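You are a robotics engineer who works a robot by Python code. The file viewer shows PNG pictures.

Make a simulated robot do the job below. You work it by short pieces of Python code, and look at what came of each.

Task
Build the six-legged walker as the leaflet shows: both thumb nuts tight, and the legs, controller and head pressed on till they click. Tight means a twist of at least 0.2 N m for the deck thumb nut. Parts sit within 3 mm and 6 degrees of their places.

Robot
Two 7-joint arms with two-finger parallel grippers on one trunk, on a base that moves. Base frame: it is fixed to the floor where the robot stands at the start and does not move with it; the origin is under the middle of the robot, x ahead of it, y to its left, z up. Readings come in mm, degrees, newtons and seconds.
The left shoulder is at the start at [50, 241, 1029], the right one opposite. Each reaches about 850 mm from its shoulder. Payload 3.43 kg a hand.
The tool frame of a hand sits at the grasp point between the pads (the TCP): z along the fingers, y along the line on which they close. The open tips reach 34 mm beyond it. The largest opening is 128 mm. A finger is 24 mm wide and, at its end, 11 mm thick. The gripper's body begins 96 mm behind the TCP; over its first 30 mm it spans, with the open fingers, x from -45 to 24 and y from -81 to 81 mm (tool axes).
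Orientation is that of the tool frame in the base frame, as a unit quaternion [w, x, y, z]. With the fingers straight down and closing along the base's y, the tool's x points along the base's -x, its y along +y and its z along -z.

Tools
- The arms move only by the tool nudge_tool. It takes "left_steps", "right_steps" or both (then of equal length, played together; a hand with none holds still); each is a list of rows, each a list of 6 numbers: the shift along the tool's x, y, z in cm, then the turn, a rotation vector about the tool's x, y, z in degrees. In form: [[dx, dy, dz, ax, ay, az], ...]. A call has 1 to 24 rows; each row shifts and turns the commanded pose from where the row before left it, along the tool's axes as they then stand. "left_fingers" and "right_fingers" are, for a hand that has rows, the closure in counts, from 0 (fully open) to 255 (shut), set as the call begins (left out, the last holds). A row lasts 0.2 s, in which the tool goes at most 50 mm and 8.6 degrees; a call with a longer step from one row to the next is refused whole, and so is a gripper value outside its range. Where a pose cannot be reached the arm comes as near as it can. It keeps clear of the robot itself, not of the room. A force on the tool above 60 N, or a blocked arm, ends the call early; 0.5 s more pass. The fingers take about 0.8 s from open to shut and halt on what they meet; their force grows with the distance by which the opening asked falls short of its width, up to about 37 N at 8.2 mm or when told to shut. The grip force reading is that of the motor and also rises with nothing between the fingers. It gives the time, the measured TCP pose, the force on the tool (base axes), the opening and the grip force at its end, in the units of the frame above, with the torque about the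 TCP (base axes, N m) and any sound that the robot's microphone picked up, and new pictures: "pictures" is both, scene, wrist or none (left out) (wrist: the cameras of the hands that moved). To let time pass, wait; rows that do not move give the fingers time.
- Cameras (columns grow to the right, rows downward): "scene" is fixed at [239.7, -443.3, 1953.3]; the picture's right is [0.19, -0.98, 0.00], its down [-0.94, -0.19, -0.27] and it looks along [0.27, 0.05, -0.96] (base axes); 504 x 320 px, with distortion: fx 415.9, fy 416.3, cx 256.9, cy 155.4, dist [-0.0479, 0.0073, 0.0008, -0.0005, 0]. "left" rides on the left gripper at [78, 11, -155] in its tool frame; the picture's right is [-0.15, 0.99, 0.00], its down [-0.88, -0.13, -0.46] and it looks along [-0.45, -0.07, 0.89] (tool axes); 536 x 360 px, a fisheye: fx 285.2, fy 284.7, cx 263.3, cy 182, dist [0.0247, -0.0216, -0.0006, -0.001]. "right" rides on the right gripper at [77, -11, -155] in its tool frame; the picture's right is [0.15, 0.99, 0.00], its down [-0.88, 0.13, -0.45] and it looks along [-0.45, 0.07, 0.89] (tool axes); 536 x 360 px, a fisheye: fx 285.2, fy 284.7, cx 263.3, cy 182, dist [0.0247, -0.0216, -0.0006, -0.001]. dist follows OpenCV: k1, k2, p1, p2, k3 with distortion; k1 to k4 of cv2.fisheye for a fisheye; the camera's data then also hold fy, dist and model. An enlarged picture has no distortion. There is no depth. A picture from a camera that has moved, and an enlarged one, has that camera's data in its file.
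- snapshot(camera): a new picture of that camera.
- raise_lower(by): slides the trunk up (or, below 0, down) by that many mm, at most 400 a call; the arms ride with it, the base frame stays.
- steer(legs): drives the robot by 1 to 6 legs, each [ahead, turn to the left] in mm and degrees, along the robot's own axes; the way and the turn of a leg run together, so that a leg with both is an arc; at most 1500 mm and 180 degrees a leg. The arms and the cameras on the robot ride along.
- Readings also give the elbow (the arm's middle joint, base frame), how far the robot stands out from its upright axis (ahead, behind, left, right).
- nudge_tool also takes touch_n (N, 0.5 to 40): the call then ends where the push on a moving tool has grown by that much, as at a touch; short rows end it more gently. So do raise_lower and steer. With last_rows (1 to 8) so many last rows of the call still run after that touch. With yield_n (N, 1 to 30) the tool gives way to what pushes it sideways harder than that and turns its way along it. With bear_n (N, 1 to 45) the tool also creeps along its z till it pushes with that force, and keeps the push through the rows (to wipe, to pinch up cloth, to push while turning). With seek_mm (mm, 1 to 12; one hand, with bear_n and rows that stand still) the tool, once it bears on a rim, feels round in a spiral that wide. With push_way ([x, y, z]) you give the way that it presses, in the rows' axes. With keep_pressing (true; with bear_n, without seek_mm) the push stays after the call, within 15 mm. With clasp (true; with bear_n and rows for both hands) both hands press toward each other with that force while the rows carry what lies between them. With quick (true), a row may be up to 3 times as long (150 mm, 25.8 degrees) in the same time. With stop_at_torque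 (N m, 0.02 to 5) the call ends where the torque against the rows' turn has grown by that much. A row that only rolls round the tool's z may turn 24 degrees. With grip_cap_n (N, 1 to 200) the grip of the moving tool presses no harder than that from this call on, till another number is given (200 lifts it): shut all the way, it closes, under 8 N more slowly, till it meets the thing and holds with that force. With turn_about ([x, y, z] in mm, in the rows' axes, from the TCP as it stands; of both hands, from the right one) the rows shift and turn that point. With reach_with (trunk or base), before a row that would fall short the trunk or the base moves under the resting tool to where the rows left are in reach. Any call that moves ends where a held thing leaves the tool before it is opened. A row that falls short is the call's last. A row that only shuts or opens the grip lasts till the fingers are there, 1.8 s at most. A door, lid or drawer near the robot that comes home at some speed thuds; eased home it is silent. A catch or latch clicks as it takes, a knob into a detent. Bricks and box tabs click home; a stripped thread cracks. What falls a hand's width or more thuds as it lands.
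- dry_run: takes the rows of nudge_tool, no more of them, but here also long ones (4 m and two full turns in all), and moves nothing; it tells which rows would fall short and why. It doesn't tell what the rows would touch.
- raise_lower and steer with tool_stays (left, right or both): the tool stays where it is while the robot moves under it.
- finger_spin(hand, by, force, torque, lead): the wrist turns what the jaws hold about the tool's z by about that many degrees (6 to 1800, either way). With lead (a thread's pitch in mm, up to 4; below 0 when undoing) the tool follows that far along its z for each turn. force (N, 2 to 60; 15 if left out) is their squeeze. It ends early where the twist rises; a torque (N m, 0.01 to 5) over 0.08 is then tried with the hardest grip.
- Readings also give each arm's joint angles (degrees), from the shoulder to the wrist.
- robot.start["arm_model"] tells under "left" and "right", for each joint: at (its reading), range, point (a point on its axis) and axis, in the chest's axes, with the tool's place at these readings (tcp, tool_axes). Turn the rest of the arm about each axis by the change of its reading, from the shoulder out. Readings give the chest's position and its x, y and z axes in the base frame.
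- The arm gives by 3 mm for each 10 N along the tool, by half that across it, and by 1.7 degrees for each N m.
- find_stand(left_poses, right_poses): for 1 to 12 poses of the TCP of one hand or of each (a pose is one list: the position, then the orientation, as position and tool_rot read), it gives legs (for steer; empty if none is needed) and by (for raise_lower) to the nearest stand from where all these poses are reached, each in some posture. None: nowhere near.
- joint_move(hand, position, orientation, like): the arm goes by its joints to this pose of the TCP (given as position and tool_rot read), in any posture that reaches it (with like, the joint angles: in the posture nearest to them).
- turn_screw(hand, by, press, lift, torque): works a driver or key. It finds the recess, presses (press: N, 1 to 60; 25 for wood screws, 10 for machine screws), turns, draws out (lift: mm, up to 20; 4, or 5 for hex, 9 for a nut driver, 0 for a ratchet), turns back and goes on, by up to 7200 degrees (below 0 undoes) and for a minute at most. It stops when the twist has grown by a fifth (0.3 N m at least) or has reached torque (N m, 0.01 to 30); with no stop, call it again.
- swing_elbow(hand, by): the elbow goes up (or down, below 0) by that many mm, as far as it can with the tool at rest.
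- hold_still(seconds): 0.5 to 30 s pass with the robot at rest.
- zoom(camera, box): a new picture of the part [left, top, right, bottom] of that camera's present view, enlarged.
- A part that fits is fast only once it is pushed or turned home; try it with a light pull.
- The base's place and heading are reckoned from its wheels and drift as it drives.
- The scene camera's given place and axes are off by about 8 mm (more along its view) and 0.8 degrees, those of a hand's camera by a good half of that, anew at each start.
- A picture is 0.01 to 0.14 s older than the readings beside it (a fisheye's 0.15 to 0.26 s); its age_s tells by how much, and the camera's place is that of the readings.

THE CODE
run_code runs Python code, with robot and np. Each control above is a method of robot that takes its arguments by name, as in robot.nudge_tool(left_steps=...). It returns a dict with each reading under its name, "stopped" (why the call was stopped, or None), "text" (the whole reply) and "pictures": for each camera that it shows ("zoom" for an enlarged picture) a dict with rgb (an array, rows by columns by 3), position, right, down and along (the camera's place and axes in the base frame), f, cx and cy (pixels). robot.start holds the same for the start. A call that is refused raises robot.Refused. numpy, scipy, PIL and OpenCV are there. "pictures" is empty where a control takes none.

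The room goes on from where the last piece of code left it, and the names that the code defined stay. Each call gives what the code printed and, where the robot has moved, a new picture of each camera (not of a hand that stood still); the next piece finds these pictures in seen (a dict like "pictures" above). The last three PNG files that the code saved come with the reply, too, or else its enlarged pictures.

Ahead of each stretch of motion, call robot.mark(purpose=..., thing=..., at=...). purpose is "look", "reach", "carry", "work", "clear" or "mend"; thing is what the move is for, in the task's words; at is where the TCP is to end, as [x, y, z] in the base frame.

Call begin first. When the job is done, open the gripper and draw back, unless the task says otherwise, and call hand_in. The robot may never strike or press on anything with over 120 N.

Request:
begin()

```text
The code runs in /workdir/runs/start0.
clock: 0.0
left_position: [298.0, -59.2, 1184.6]
left_tool_rot: [0.0, -0.001, 1.0, -0.001]
left_ft_force: [0.3, 0.2, -0.1]
left_wrist_torque: [0.03, -0.01, 0.0]
left_finger_gap: 127.8
left_gripper_force: 0.1
left_joint angles: [143.8, -4.5, -83.5, 58.3, -41.1, 115.2, -102.3]
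left_elbow: [230.6, 196.5, 1278.0]
right_position: [326.9, -388.6, 1145.5]
right_tool_rot: [0.0, 0.0, 1.0, 0.0]
right_ft_force: [-0.2, -0.1, 0.1]
right_wrist_torque: [0.01, -0.02, 0.02]
right_finger_gap: 127.7
right_gripper_force: 0.0
right_joint angles: [-1.4, 131.7, 32.5, 86.1, -45.2, 115.2, -160.2]
right_elbow: [70.2, -463.3, 1241.2]
trunk travel left (down, up): [-200.0, 201.0]
robot x, y, heading: [-1.0, 1.0, 0.0]
stands out: [372.0, 280.0, 296.0, 536.0]
chest position: [-0.9, 0.1, 1028.9]
chest axes: [[1.0, 0.0, 0.0], [0.0, 1.0, 0.0], [0.0, 0.0, 1.0]]
at 0 s; pictures: scene, right, left
```

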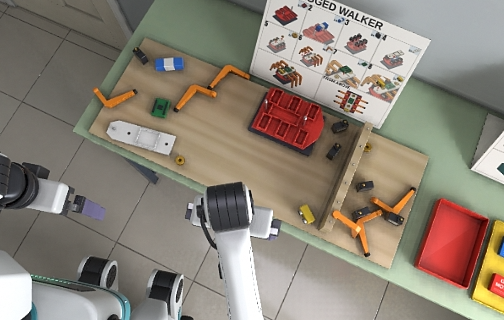

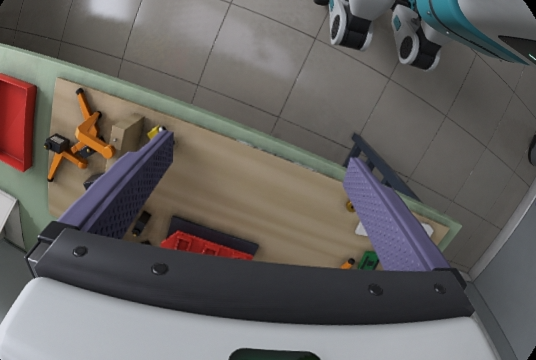

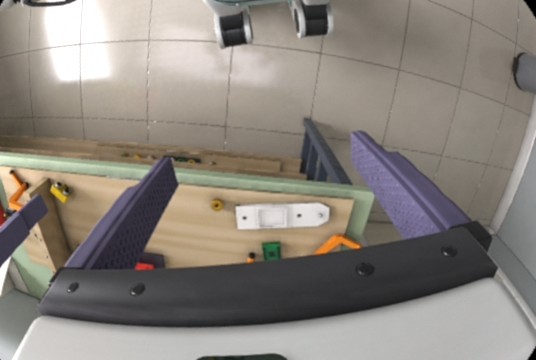

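```python
from PIL import Image
import cv2
print(robot.start.keys())
for k,v in robot.start['pictures'].items():
    print(k,{a:(b if a!='rgb' else b.shape) for a,b in v.items()})
def save(p,name):
    Image.fromarray(p['rgb']).save(name)
z=robot.zoom(camera='scene',box=[245,0,435,135])
print({a:(b if a!='rgb' else b.shape) for a,b in z['pictures']['zoom'].items()})
save(z['pictures']['zoom'],'leaf.png')
print(robot.start['arm_model'])
```

```text
dict_keys(['stopped', 'text', 'clock', 'left_position', 'left_tool_rot', 'left_ft_force', 'left_wrist_torque', 'left_finger_gap', 'left_gripper_force', 'left_joint angles', 'left_elbow', 'right_position', 'right_tool_rot', 'right_ft_force', 'right_wrist_torque', 'right_finger_gap', 'right_gripper_force', 'right_joint angles', 'right_elbow', 'trunk travel left (down, up)', 'robot x, y, heading', 'stands out', 'chest position', 'chest axes', 'pictures', 'arm_model'])
scene {'position': array([ 239.7, -443.3, 1953.3]), 'right': array([ 0.1949, -0.9808,  0.    ]), 'down': array([-0.9436, -0.1875, -0.2729]), 'along': array([ 0.2677,  0.0532, -0.962 ]), 'f': 415.9, 'cx': 256.9, 'cy': 155.4, 'fy': 416.3, 'dist': array([-0.0479,  0.0073,  0.0008, -0.0005,  0.    ]), 'model': 'radial', 'age_s': 0.061, 'rgb': (320, 504, 3)}
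right {'position': array([ 248.7, -399.2, 1303.1]), 'right': array([-1.474e-01,  9.891e-01, -8.000e-04]), 'down': array([0.8814, 0.1317, 0.4536]), 'along': array([ 0.4488,  0.0661, -0.8912]), 'f': 285.2, 'cx': 263.3, 'cy': 182.0, 'fy': 284.7, 'dist': array([ 0.0247, -0.0216, -0.0006, -0.001 ]), 'model': 'fisheye', 'age_s': 0.198, 'rgb': (360, 536, 3)}
left {'position': array([ 220.5,  -47.2, 1339.5]), 'right': array([ 0.1443,  0.9896, -0.0012]), 'down': array([ 0.8802, -0.1279,  0.457 ]), 'along': array([ 0.4521, -0.067 , -0.8895]), 'f': 285.2, 'cx': 263.3, 'cy': 182.0, 'fy': 284.7, 'dist': array([ 0.0247, -0.0216, -0.0006, -0.001 ]), 'model': 'fisheye', 'age_s': 0.196, 'rgb': (360, 536, 3)}
{'position': array([ 239.7, -443.3, 1953.3]), 'right': array([ 0.1949, -0.9808,  0.    ]), 'down': array([-0.9436, -0.1875, -0.2729]), 'along': array([ 0.2677,  0.0532, -0.962 ]), 'f': 964.3, 'cx': 55.9, 'cy': 366.0, 'age_s': 0.061, 'rgb': (319, 504, 3)}
{'left': {'at': [143.78, -4.47, -83.52, 58.27, -41.07, 115.16, -102.26], 'range': [[-66.0, 170.0], [-23.0, 147.0], [-147.0, 147.0], [2.0, 144.0], [-164.0, 164.0], [-115.0, 115.0], [-172.0, 172.0]], 'point': [[50.0, 176.8, 0.0], [50.0, 241.2, 0.0], [104.8, 233.9, 74.8], [229.9, 197.2, 249.4], [259.9, 121.5, 304.0], [299.4, -58.8, 391.0], [299.4, -58.9, 336.0]], 'axis': [[0.0, -1.0, 0.0], [-0.8068, 0.0, 0.5909], [-0.5891, 0.0779, -0.8043], [0.7964, -0.1125, -0.5942], [-0.1935, 0.8835, -0.4266], [0.9769, 0.2139, 0.0], [-0.0003, 0.0016, 1.0]], 'slides': [False, False, False, False, False, False, False], 'tcp': [299.5, -59.1, 155.0], 'tool_axes': [[-1.0, -0.0016, -0.0003], [-0.0016, 1.0, -0.0016], [0.0003, -0.0016, -1.0]]}, 'right': {'at': [-1.44, 131.7, 32.55, 86.14, -45.24, 115.16, -160.22], 'range': [[-66.0, 170.0], [-23.0, 147.0], [-147.0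, 147.0], [2.0, 144.0], [-164.0, 164.0], [-115.0, 115.0], [-172.0, 172.0]], 'point': [[50.0, -176.7, 0.0], [50.0, -241.1, 0.0], [51.6, -310.6, 61.8], [72.2, -465.5, 213.8], [153.2, -451.4, 267.2], [327.0, -388.8, 353.8], [327.0, -388.8, 298.8]], 'axis': [[0.0, -1.0, 0.0], [-0.9997, 0.0, 0.0251], [0.0167, -0.7467, 0.665], [-0.522, 0.5607, 0.6427], [0.852, 0.3068, 0.4243], [-0.3386, 0.9409, -0.0004], [-0.0008, -0.0007, -1.0]], 'slides': [False, False, False, False, False, False, False], 'tcp': [326.8, -389.0, 117.8], 'tool_axes': [[-1.0, -0.0003, 0.0008], [-0.0003, 1.0, -0.0007], [-0.0008, -0.0007, -1.0]]}}
at 0 s; pictures: leaf.png
```

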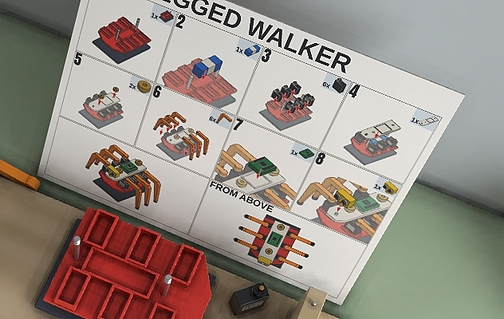

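```python
def zm(cam,box,name=None,scale=2):
    z=robot.zoom(camera=cam,box=box)['pictures']['zoom']
    if name:
        im=Image.fromarray(z['rgb'])
        if scale!=1: im=im.resize((int(im.width*scale),int(im.height*scale)),Image.BICUBIC)
        im.save(name)
    return z
z1=zm('scene',[262,0,346,53],'a.png')
z2=zm('scene',[335,15,419,68],'b.png')
z3=zm('scene',[254,22,338,75],'c.png')
```

```text
at 0 s; pictures: a.png, b.png, c.png
```

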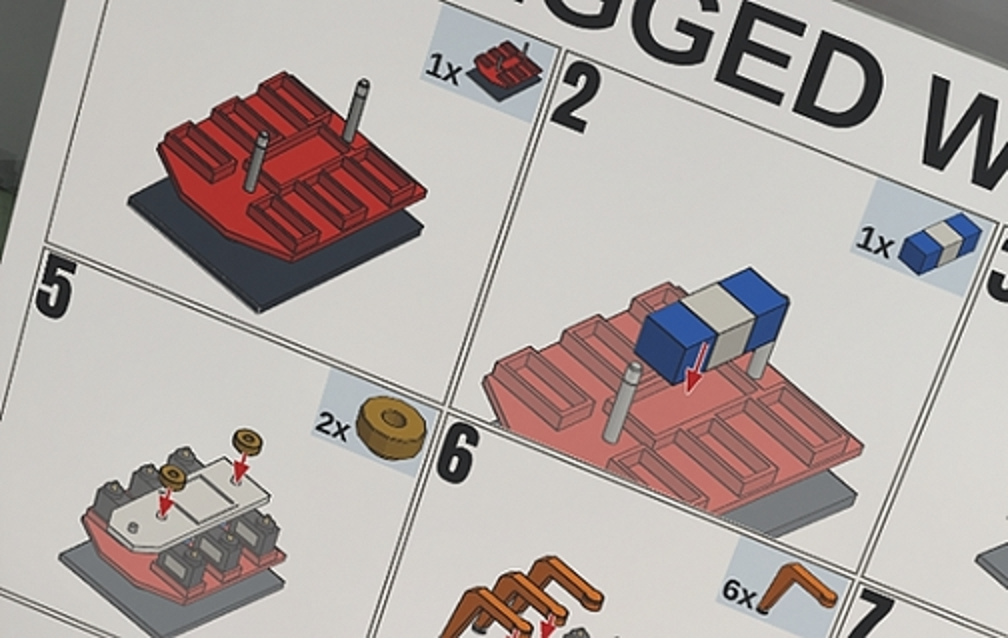

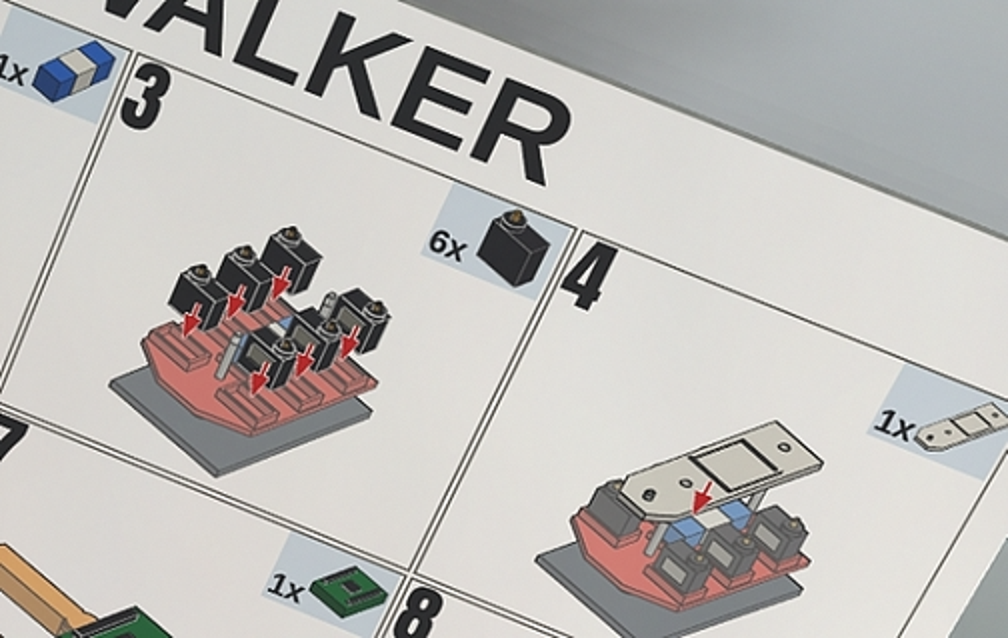

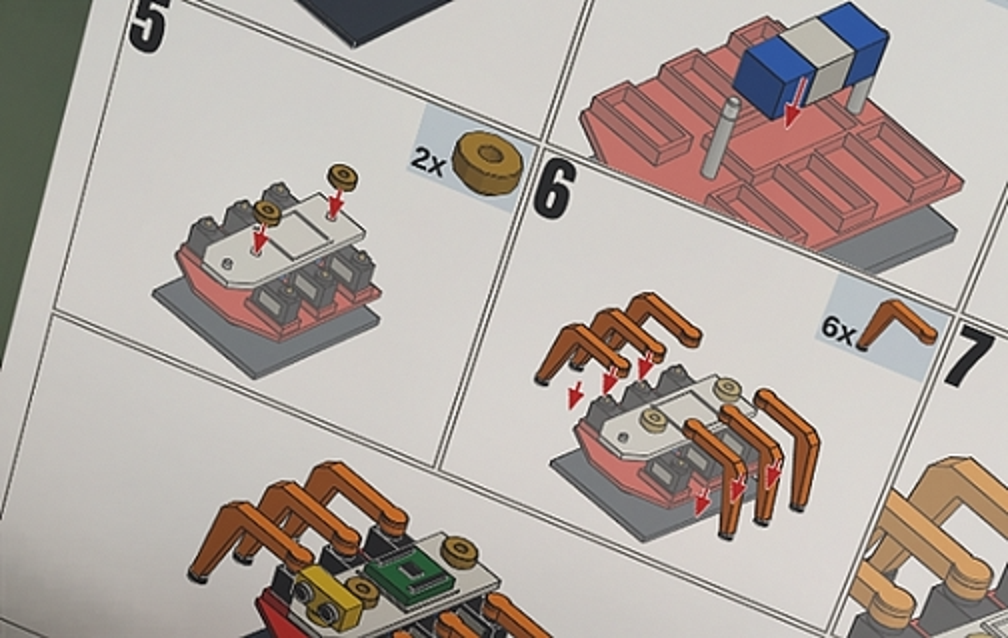

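```python
z1=zm('scene',[320,45,404,98],'a.png')
z2=zm('scene',[315,72,399,125],'b.png')
z3=zm('scene',[250,45,334,98],'c.png')
```

```text
at 0 s; pictures: a.png, b.png, c.png
```

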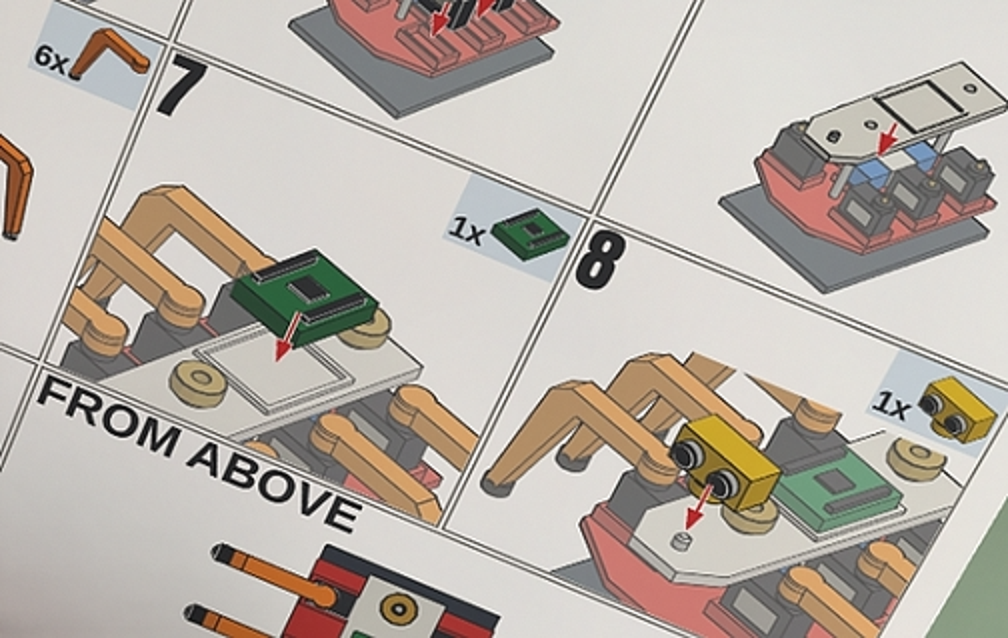

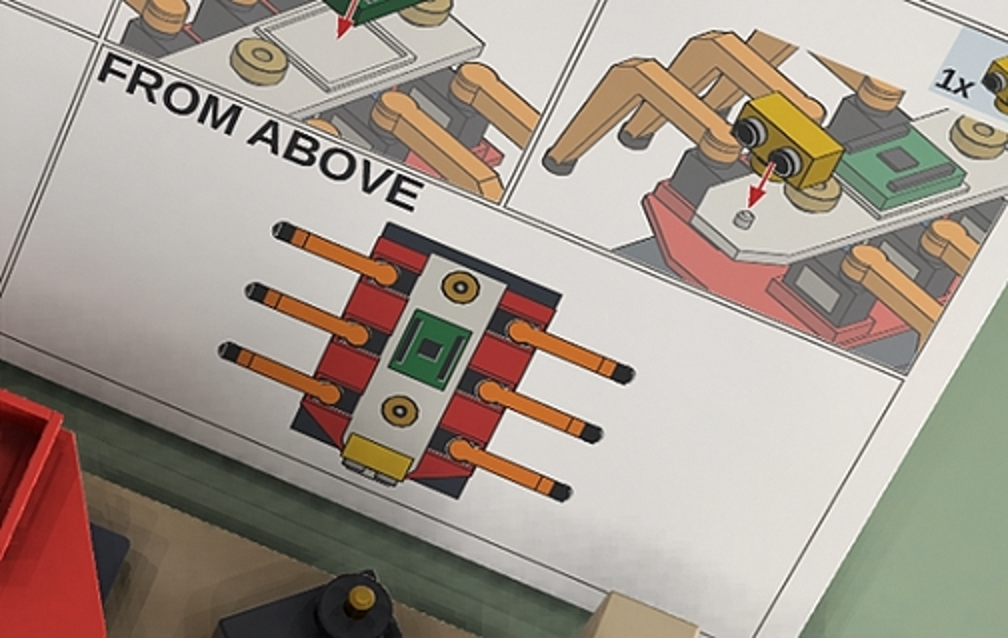

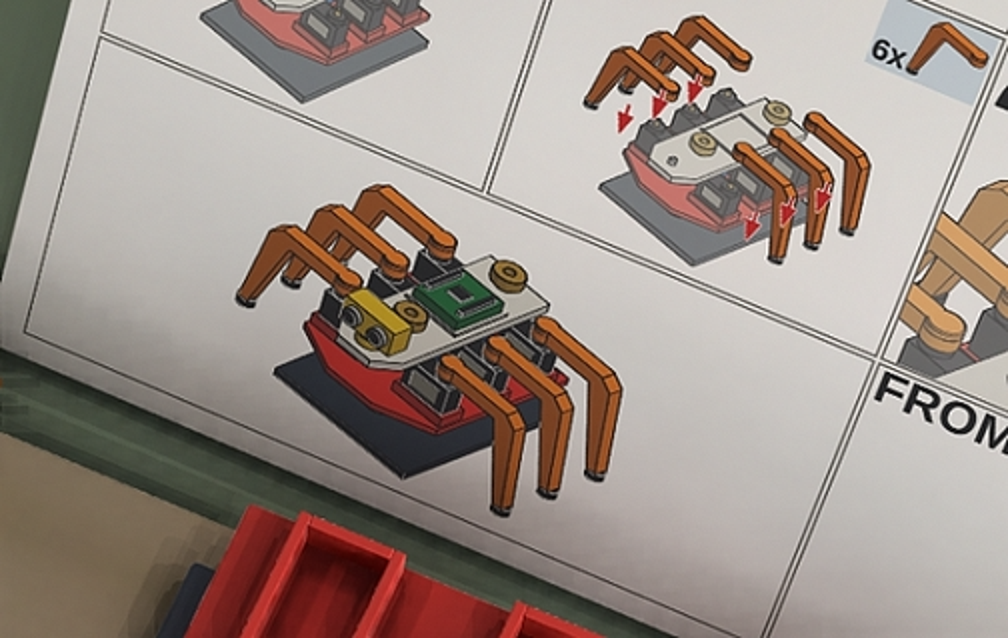

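```python
z1=zm('scene',[80,35,260,149],'a.png')
z2=zm('scene',[240,80,380,168],'b.png')
z3=zm('scene',[280,160,440,261],'c.png')
```

```text
at 0 s; pictures: a.png, b.png, c.png
```

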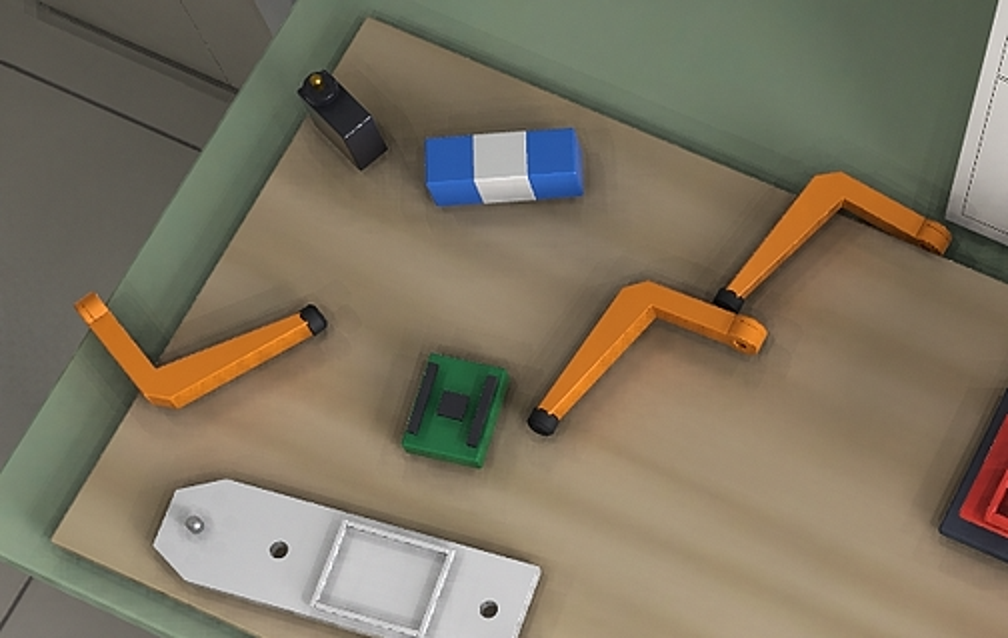

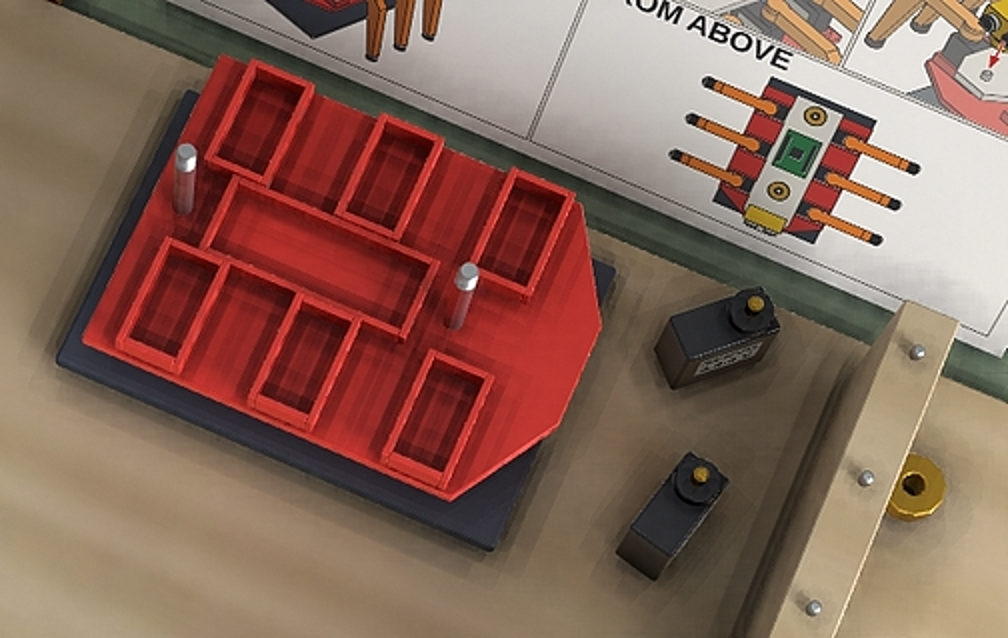

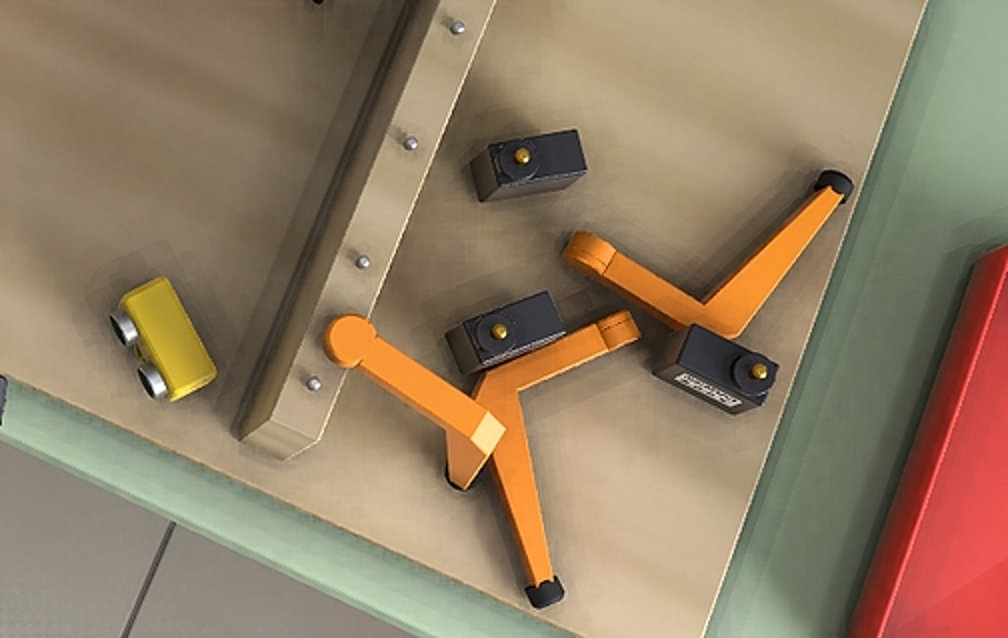

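```python
S0=robot.start['pictures']
def ray(p,u,v):
    m=p.get('model')
    if m=='fisheye':
        K=np.array([[p['f'],0,p['cx']],[0,p['fy'],p['cy']],[0,0,1]])
        xy=cv2.fisheye.undistortPoints(np.array([[[u,v]]],float),K,np.array(p['dist']))[0,0]
    elif m=='radial':
        K=np.array([[p['f'],0,p['cx']],[0,p['fy'],p['cy']],[0,0,1]])
        xy=cv2.undistortPoints(np.array([[[u,v]]],float),K,np.array(p['dist']))[0,0]
    else:
        xy=np.array([(u-p['cx'])/p['f'],(v-p['cy'])/p.get('fy',p['f'])])
    d=xy[0]*np.array(p['right'])+xy[1]*np.array(p['down'])+np.array(p['along'])
    return np.array(p['position'],float),d/np.linalg.norm(d)
def onz(p,u,v,z):
    o,d=ray(p,u,v); return o+d*(z-o[2])/d[2]
def proj(p,X):
    X=np.atleast_2d(np.array(X,float))-np.array(p['position'])
    R=np.array([p['right'],p['down'],p['along']])
    c=X@R.T
    m=p.get('model')
    K=np.array([[p['f'],0,p['cx']],[0,p.get('fy',p['f']),p['cy']],[0,0,1]])
    if m=='fisheye':
        return cv2.fisheye.projectPoints(c[:,None,:],np.zeros(3),np.zeros(3),K,np.array(p['dist']))[0][:,0]
    elif m=='radial':
        return cv2.projectPoints(c[:,None,:],np.zeros(3),np.zeros(3),K,np.array(p['dist']))[0][:,0]
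    return np.c_[p['cx']+p['f']*c[:,0]/c[:,2],p['cy']+p.get('fy',p['f'])*c[:,1]/c[:,2]]
def tri(obs):
    A=np.zeros((3,3));b=np.zeros(3);rs=[]
    for p,u,v in obs:
        o,d=ray(p,u,v);M=np.eye(3)-np.outer(d,d);A+=M;b+=M@o;rs.append((o,M))
    X=np.linalg.solve(A,b)
    return X,[float(np.linalg.norm(M@(X-o))) for o,M in rs]
np.set_printoptions(precision=2,suppress=True,linewidth=160)
zl=zm('left',[190,170,380,290],'a.png')
zr=zm('right',[30,70,210,200],'b.png')
zs=zm('scene',[85,105,205,181],'c.png')
for z in (zl,zr,zs): print({a:(b if a!='rgb' else b.shape) for a,b in z.items()})
```

```text
{'position': array([ 220.5,  -47.2, 1339.5]), 'right': array([ 0.14,  0.99, -0.  ]), 'down': array([ 0.88, -0.13,  0.46]), 'along': array([ 0.45, -0.07, -0.89]), 'f': 734.1, 'cx': 201.9, 'cy': 129.4, 'age_s': 0.196, 'rgb': (536, 536, 3)}
{'position': array([ 248.7, -399.2, 1303.1]), 'right': array([-0.15,  0.99, -0.  ]), 'down': array([0.88, 0.13, 0.45]), 'along': array([ 0.45,  0.07, -0.89]), 'f': 561.8, 'cx': 642.0, 'cy': 399.2, 'age_s': 0.198, 'rgb': (536, 536, 3)}
{'position': array([ 239.7, -443.3, 1953.3]), 'right': array([ 0.19, -0.98,  0.  ]), 'down': array([-0.94, -0.19, -0.27]), 'along': array([ 0.27,  0.05, -0.96]), 'f': 1726.8, 'cx': 719.6, 'cy': 211.6, 'age_s': 0.061, 'rgb': (319, 504, 3)}
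at 0 s; pictures: a.png, b.png, c.png
```

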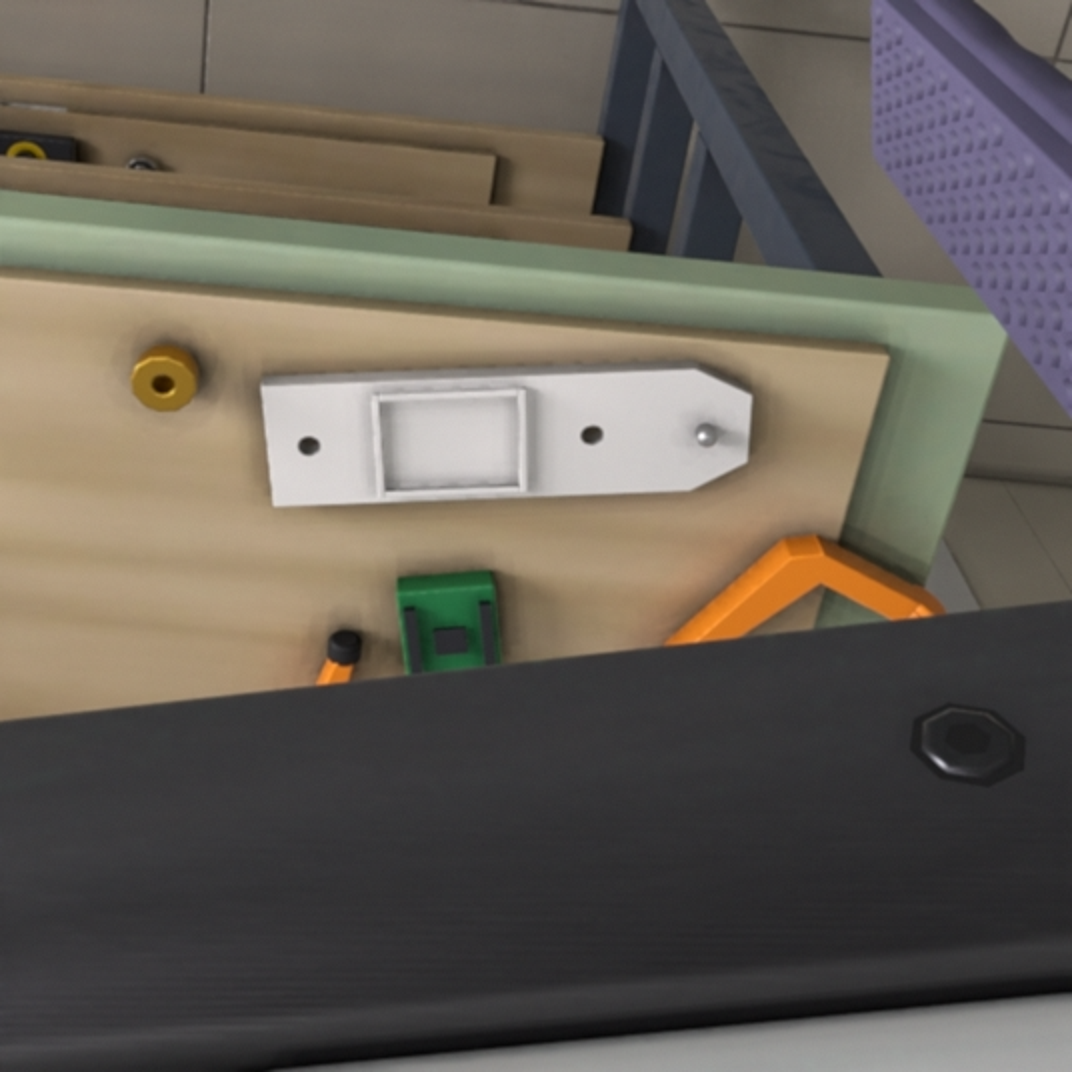

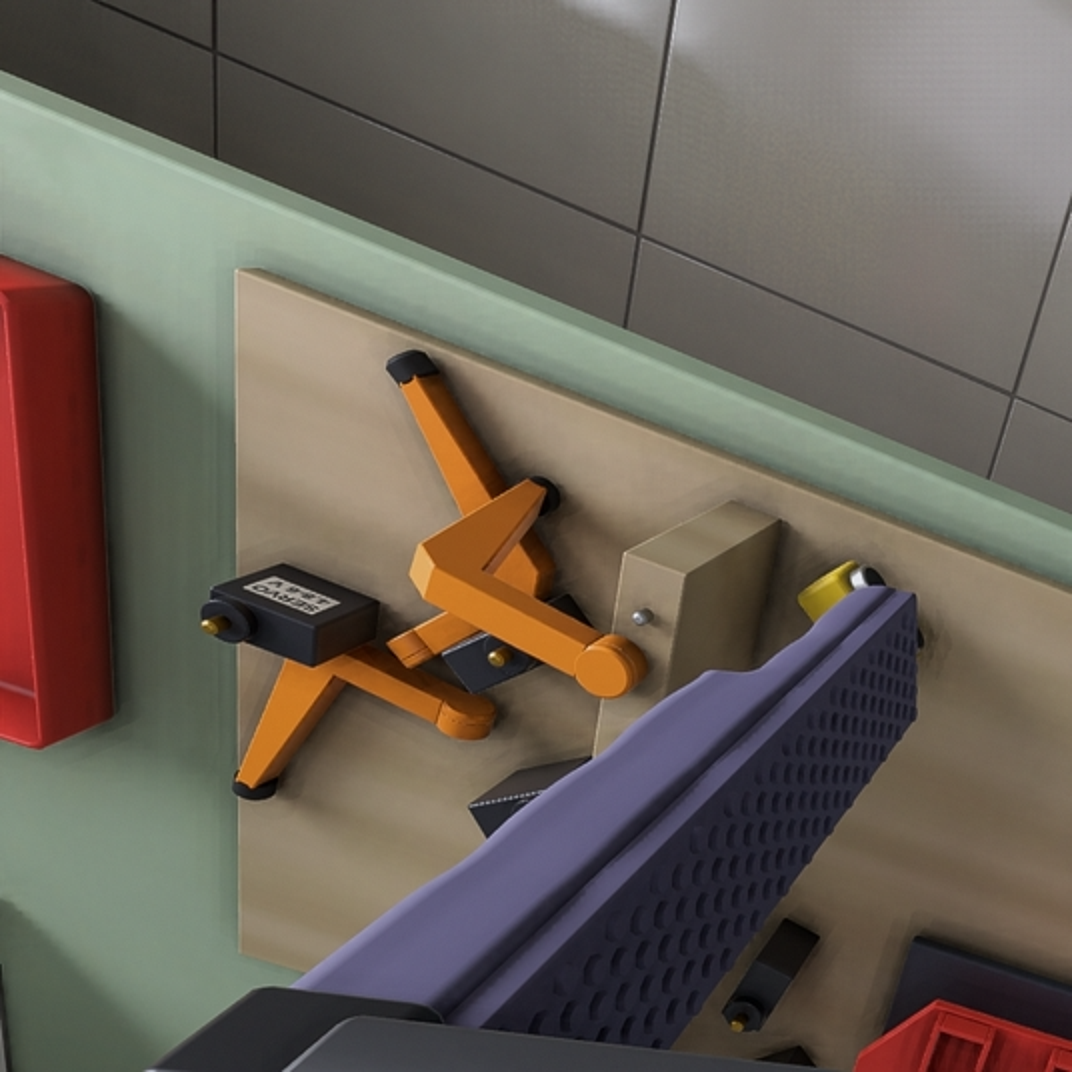

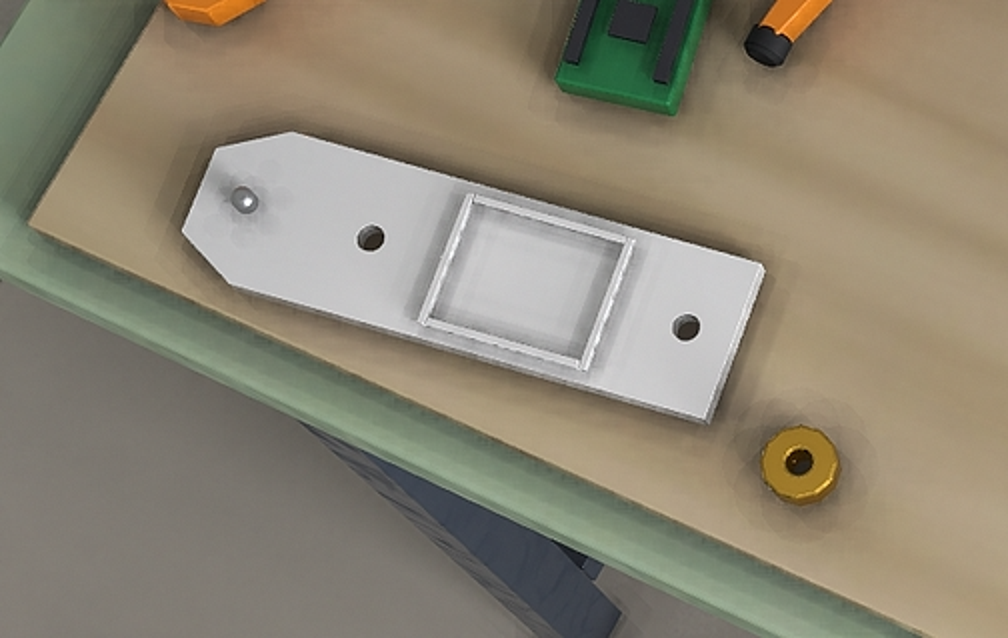

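```python
def D(p,u,v,s=2): return (p,(u+.5)/s-.5,(v+.5)/s-.5)
for n,a,b in [('hole1',(309,446),(686,327)),('hole2',(592,434),(370,237)),('pin',(707,436),(244,199)),('nut',(163,383),(799,462)),('corner',(888,352),(29,223)),('deckc1',(261,384),(707,418)),('deckc2',(274,506),(763,265))]:
    print(n,tri([D(zl,*a),D(zs,*b)]))
zs2=zm('scene',[300,170,440,275],'c.png')
print(zs2['rgb'].shape)
```

```text
hole1 (array([ 527.58, -132.1 ,  873.54]), [4.049332076454976, 4.049332076455108])
hole2 (array([534.3 , -24.93, 880.29]), [2.870519242428252, 2.870519242428101])
pin (array([536.77,  16.5 , 887.2 ]), [2.733739981630671, 2.7337399816306003])
nut (array([ 490.35, -180.3 ,  875.5 ]), [4.375249832867794, 4.375249832867643])
corner (array([516.16,  85.59, 879.43]), [1.407399322039947, 1.4073993220399181])
deckc1 (array([ 500.01, -145.69,  869.4 ]), [4.108264788032259, 4.10826478803222])
deckc2 (array([ 553.88, -150.96,  872.32]), [4.399611336840161, 4.399611336840219])
(319, 504, 3)
at 0 s; pictures: c.png
```

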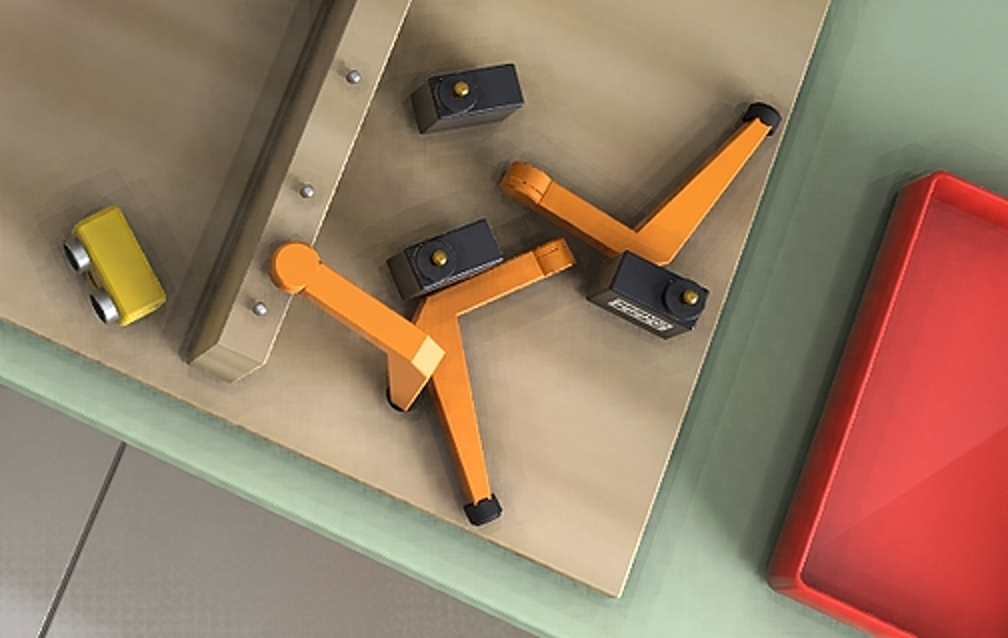

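```python
for n,a,b in [('corner',(238,270),(620,596)),('servoC shaft',(209,626),(690,297)),('servoB shaft',(496,658),(439,257)),('pin',(640,617),(259,308)),('leg hub top',(603,669),(293,269)),('rack c',(625,553),(264,365)),('rack c2',(684,574),(234,382)),('knee',(420,568),(430,357))]:
    print(n,tri([D(zr,*a),D(zs2,*b)]))
sc=S0['scene']
for n,u,v,z in [('chassis c',286,119,905),('battery',170,64,895),('servo1',141,53,910),('ctrl',161,106,885),('deck',142,138,878),('nut1',180,160,882),('nut2',367,147,882),('head',306,213,900),('s2',341,125,915),('s3',335,149,915),('s4',365,186,915),('s5',361,213,915),('s6',394,218,915),('leg1',105,102,880),('leg2',193,89,880),('leg3',228,68,880),('leg4',395,210,880),('leg5',360,222,880),('boardNL',89,131,875),('boardFL',146,38,875),('boardFR',429,156,875),('boardNR',387,268,875),('leafletL',250,74,865),('leafletR',392,138,865)]:
    print(n,onz(sc,u,v,z))
```

```text
corner (array([ 317.73, -776.96,  848.62]), [1.4558733007521978, 1.4558733007521358])
servoC shaft (array([ 439.46, -777.36,  900.02]), [0.0756942523660427, 0.07569425236603862])
servoB shaft (array([ 434.94, -670.85,  903.71]), [0.06126234416195335, 0.06126234416205771])
pin (array([ 393.09, -593.13,  945.73]), [0.4711000411146477, 0.47110004111473064])
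leg hub top (array([ 409.98, -603.  ,  953.5 ]), [0.5208809122236219, 0.5208809122235412])
rack c (array([ 372.65, -598.72,  940.79]), [1.532827221066915, 1.5328272210669207])
rack c2 (array([ 369.57, -583.17,  943.75]), [9.161559224756626, 9.161559224756456])
knee (array([ 387.64, -663.65,  943.06]), [0.5757958620779866, 0.5757958620778741])
chassis c [ 646.38 -442.27  905.  ]
battery [750.17 -90.78 895.  ]
servo1 [760.9   -6.16 910.  ]
ctrl [624.73 -95.77 885.  ]
deck [526.26 -66.64 878.  ]
nut1 [ 485.26 -184.94  882.  ]
nut2 [ 619.02 -671.38  882.  ]
head [ 408.28 -536.8   900.  ]
s2 [ 654.5  -588.71  915.  ]
s3 [ 585.44 -582.55  915.  ]
s4 [ 502.94 -672.2   915.  ]
s5 [ 432.51 -671.06  915.  ]
s6 [ 436.   -754.39  915.  ]
leg1 [608.04  64.09 880.  ]
leg2 [ 693.86 -169.56  880.  ]
leg3 [ 776.96 -252.28  880.  ]
leg4 [ 463.83 -765.18  880.  ]
leg5 [ 415.46 -679.23  880.  ]
boardNL [518.2   84.75 875.  ]
boardFL [829.24   7.65 875.  ]
boardFR [ 629.43 -842.73  875.  ]
boardNR [ 314.65 -762.99  875.  ]
leafletL [ 778.02 -316.04  865.  ]
leafletR [ 664.61 -740.21  865.  ]
at 0 s; pictures: none, as the robot has not moved
```

```python
za=zm('left',[60,0,420,200],'a.png')
zb=zm('right',[280,0,536,220],'b.png')
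zc=zm('scene',[0,140,280,320],'c.png')
for n,u,v,z in [('wheelL front',100,258,150),('wheelR front',170,271,150),('trunk front',95,300,1000),('tableNL',74,131,845),('tableN',400,288,845)]:
    print(n,onz(sc,u,v,z))
```

```text
wheelL front [168.04 221.78 150.  ]
wheelR front [176.32 -84.07 150.  ]
trunk front [ 113.08 -106.66 1000.  ]
tableNL [517.64 141.94 845.  ]
tableN [ 273.47 -810.88  845.  ]
at 0 s; pictures: a.png, b.png, c.png
```

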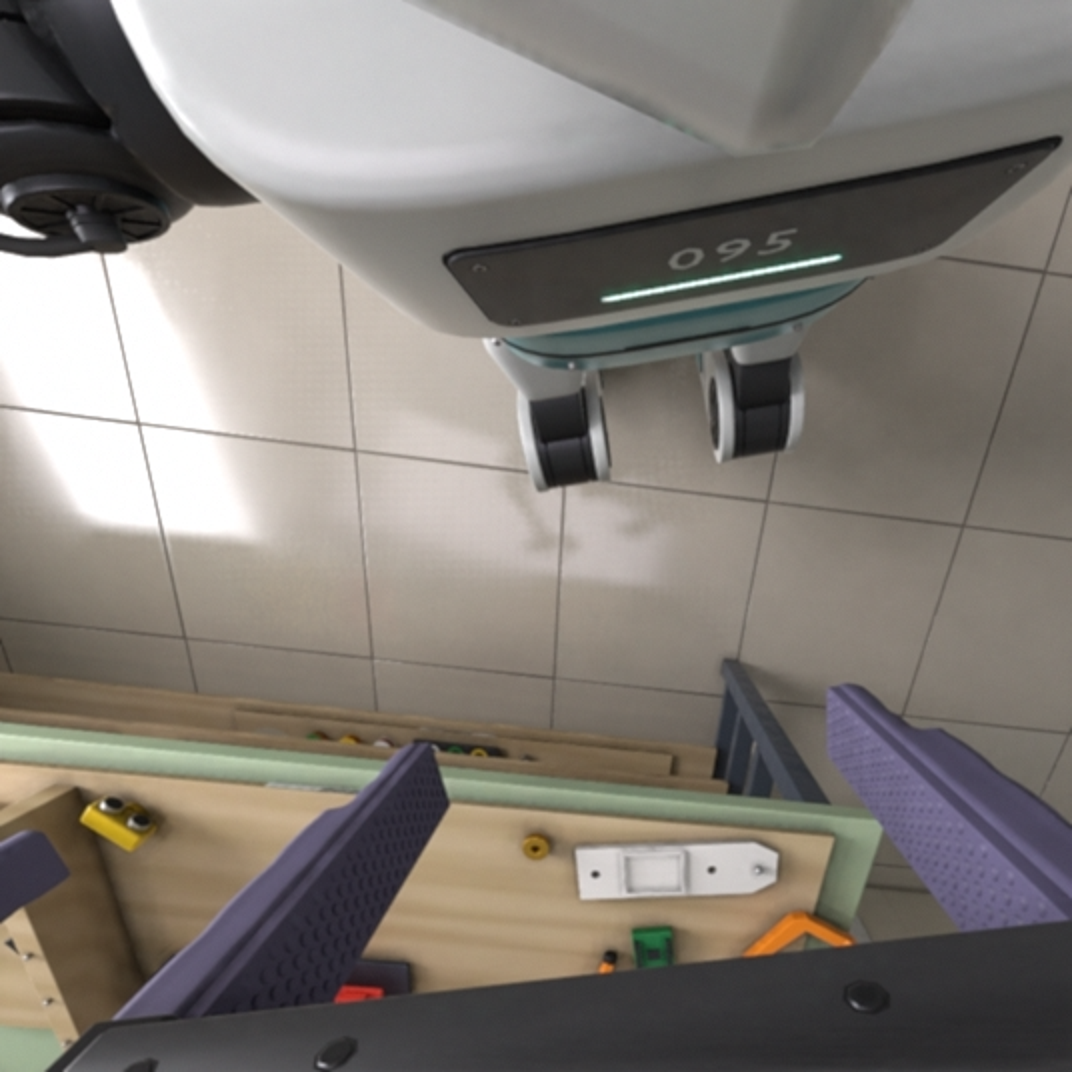

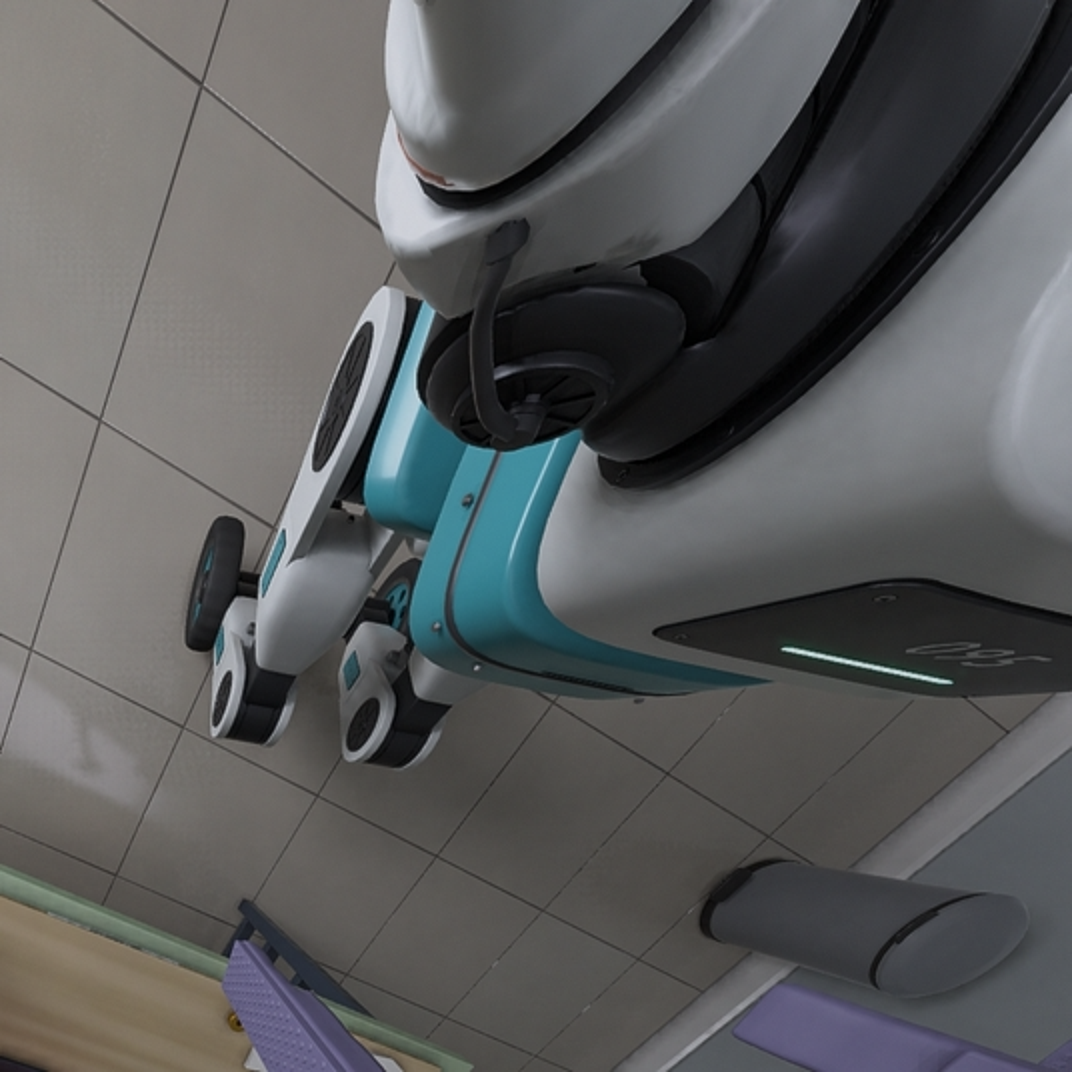

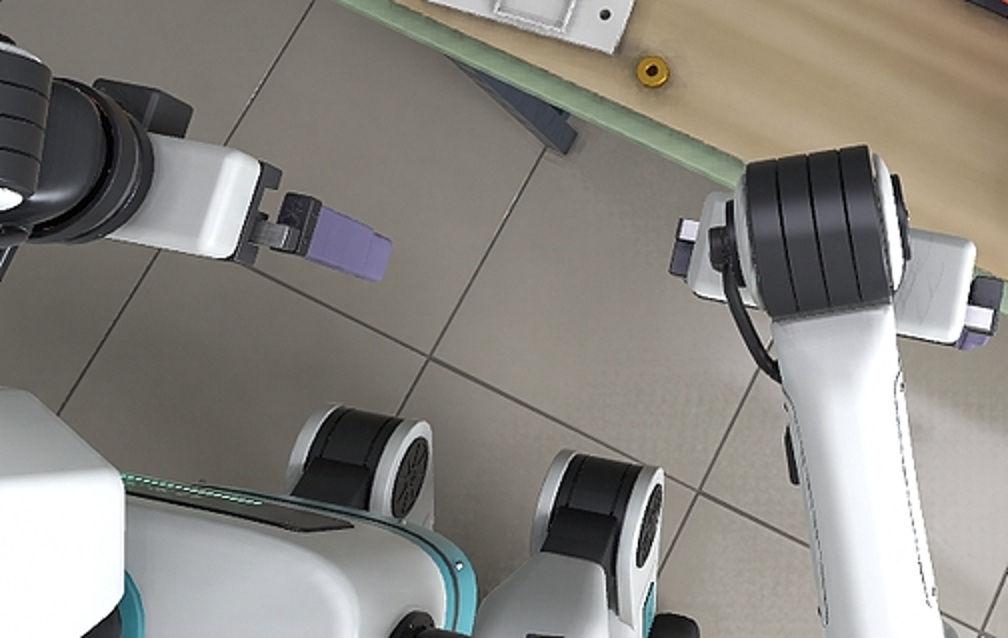

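```python
print('knee L front',tri([D(za,760,455),D(zb,375,765)]), tri([D(za,760,455),D(zc,370,410)]))
print('knee R front',tri([D(za,570,485),D(zb,245,742)]), tri([D(za,570,485),D(zc,610,455)]))
print('plate light R end',tri([D(za,603,299),D(zb,783,650)]))
print('plate light L end',tri([D(za,840,257),D(zb,951,682)]))
print('table leg foot',tri([D(za,730,660),D(zb,245,901)]),onz(*D(za,730,660),0),onz(*D(zc,565,155),0))
from scipy.spatial.transform import Rotation as Rot
from scipy.optimize import least_squares
AM=robot.start['arm_model']
def q2R(q): return Rot.from_quat([q[1],q[2],q[3],q[0]]).as_matrix()
def R2q(R):
    q=Rot.from_matrix(R).as_quat(); return [float(q[3]),float(q[0]),float(q[1]),float(q[2])]
def fk(hand,q):
    m=AM[hand];R=np.eye(3);t=np.zeros(3);pts=[]
    for i in range(7):
        a=np.array(m['axis'][i]);a=a/np.linalg.norm(a);p=np.array(m['point'][i])
        pts.append(R@p+t)
        Ri=Rot.from_rotvec(a*np.radians(q[i]-m['at'][i])).as_matrix()
        t=R@(p-Ri@p)+t;R=R@Ri
    return R@np.array(m['tcp'])+t,R@np.array(m['tool_axes']).T,pts
for h in('left','right'):
    p,R,pts=fk(h,robot.start[h+'_joint angles']);print(p,R,np.array(pts))
    print(np.linalg.norm(pts[3]-pts[1]),np.linalg.norm(pts[5]-pts[3]),np.linalg.norm(p-pts[5]))
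    p,R,pts=fk(h,[0,0,0,2,0,0,0]);print(p,R,np.array(pts))
print(robot.start['text'])
```

```text
knee L front (array([201.6 , 134.  , 349.42]), [4.081999417384793, 4.081999417384748]) (array([195.14, 114.28, 451.16]), [12.131541027093613, 12.131541027093586])
knee R front (array([ 202.18, -136.1 ,  404.9 ]), [2.6441567762793965, 2.644156776279383]) (array([ 196.4 , -133.27,  437.78]), [8.978090252186457, 8.978090252186458])
plate light R end (array([ 149.28,  -50.51, 1013.07]), [1.417291479265334, 1.4172914792653195])
plate light L end (array([ 149.27,   49.23, 1013.18]), [0.7447171853329996, 0.7447171853329316])
table leg foot (array([587.98, 113.41, -17.19]), [6.683517970005526, 6.683517970005303]) [590.15 112.16   0.  ] [547.15 117.34   0.  ]
[299.27 -59.08 154.91] [[-1. -0.  0.]
 [-0.  1. -0.]
 [-0. -0. -1.]] [[ 50.   176.8    0.  ]
 [ 50.   241.2    0.  ]
 [104.77 233.85  74.82]
 [229.79 197.04 249.45]
 [259.7  121.28 304.01]
 [299.01 -59.11 390.91]
 [299.05 -59.13 335.91]]
310.6450864926591 300.69388240610743 236.00021186156252
[  68.77  241.32 -846.4 ] [[-1.   -0.    0.03]
 [-0.    1.    0.  ]
 [-0.03  0.   -1.  ]] [[  50.    176.8     0.  ]
 [  50.    241.2     0.  ]
 [  49.99  241.15  -93.01]
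 [  69.97  241.15 -310.  ]
 [  53.33  241.19 -406.62]
 [  60.51  241.18 -610.54]
 [  62.41  241.21 -665.51]]
[ 326.58 -389.15  117.94] [[-1.  0. -0.]
 [ 0.  1.  0.]
 [ 0.  0. -1.]] [[  50.   -176.7     0.  ]
 [  50.   -241.1     0.  ]
 [  51.56 -310.6    61.8 ]
 [  72.06 -465.51  213.8 ]
 [ 153.05 -451.51  267.24]
 [ 326.88 -389.12  353.94]
 [ 326.85 -389.08  298.94]]
310.738866207325 300.6757906483931 236.0001694898389
[  68.7  -241.11 -846.48] [[-1.   -0.    0.03]
 [-0.    1.    0.  ]
 [-0.03  0.   -1.  ]] [[  50.   -176.7     0.  ]
 [  50.   -241.1     0.  ]
 [  50.05 -241.02  -93.02]
 [  70.02 -241.09 -310.1 ]
 [  53.46 -241.03 -406.73]
 [  60.56 -241.03 -610.62]
 [  62.43 -241.05 -665.59]]
clock: 0.0
left_position: [298.0, -59.2, 1184.6]
left_tool_rot: [0.0, -0.001, 1.0, -0.001]
left_ft_force: [0.3, 0.2, -0.1]
left_wrist_torque: [0.03, -0.01, 0.0]
left_finger_gap: 127.8
left_gripper_force: 0.1
left_joint angles: [143.8, -4.5, -83.5, 58.3, -41.1, 115.2, -102.3]
left_elbow: [230.6, 196.5, 1278.0]
right_position: [326.9, -388.6, 1145.5]
right_tool_rot: [0.0, 0.0, 1.0, 0.0]
right_ft_force: [-0.2, -0.1, 0.1]
right_wrist_torque: [0.01, -0.02, 0.02]
right_finger_gap: 127.7
right_gripper_force: 0.0
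right_joint angles: [-1.4, 131.7, 32.5, 86.1, -45.2, 115.2, -160.2]
right_elbow: [70.2, -463.3, 1241.2]
trunk travel left (down, up): [-200.0, 201.0]
robot x, y, heading: [-1.0, 1.0, 0.0]
stands out: [372.0, 280.0, 296.0, 536.0]
chest position: [-0.9, 0.1, 1028.9]
chest axes: [[1.0, 0.0, 0.0], [0.0, 1.0, 0.0], [0.0, 0.0, 1.0]]
at 0 s; pictures: none, as the robot has not moved
```

```python
zL23=zm('scene',[170,60,256,114],'a.png')
zL45=zm('scene',[325,182,425,262],'b.png')
zCH=zm('scene',[243,83,345,160],'c.png')
```

```text
at 0 s; pictures: a.png, b.png, c.png
```

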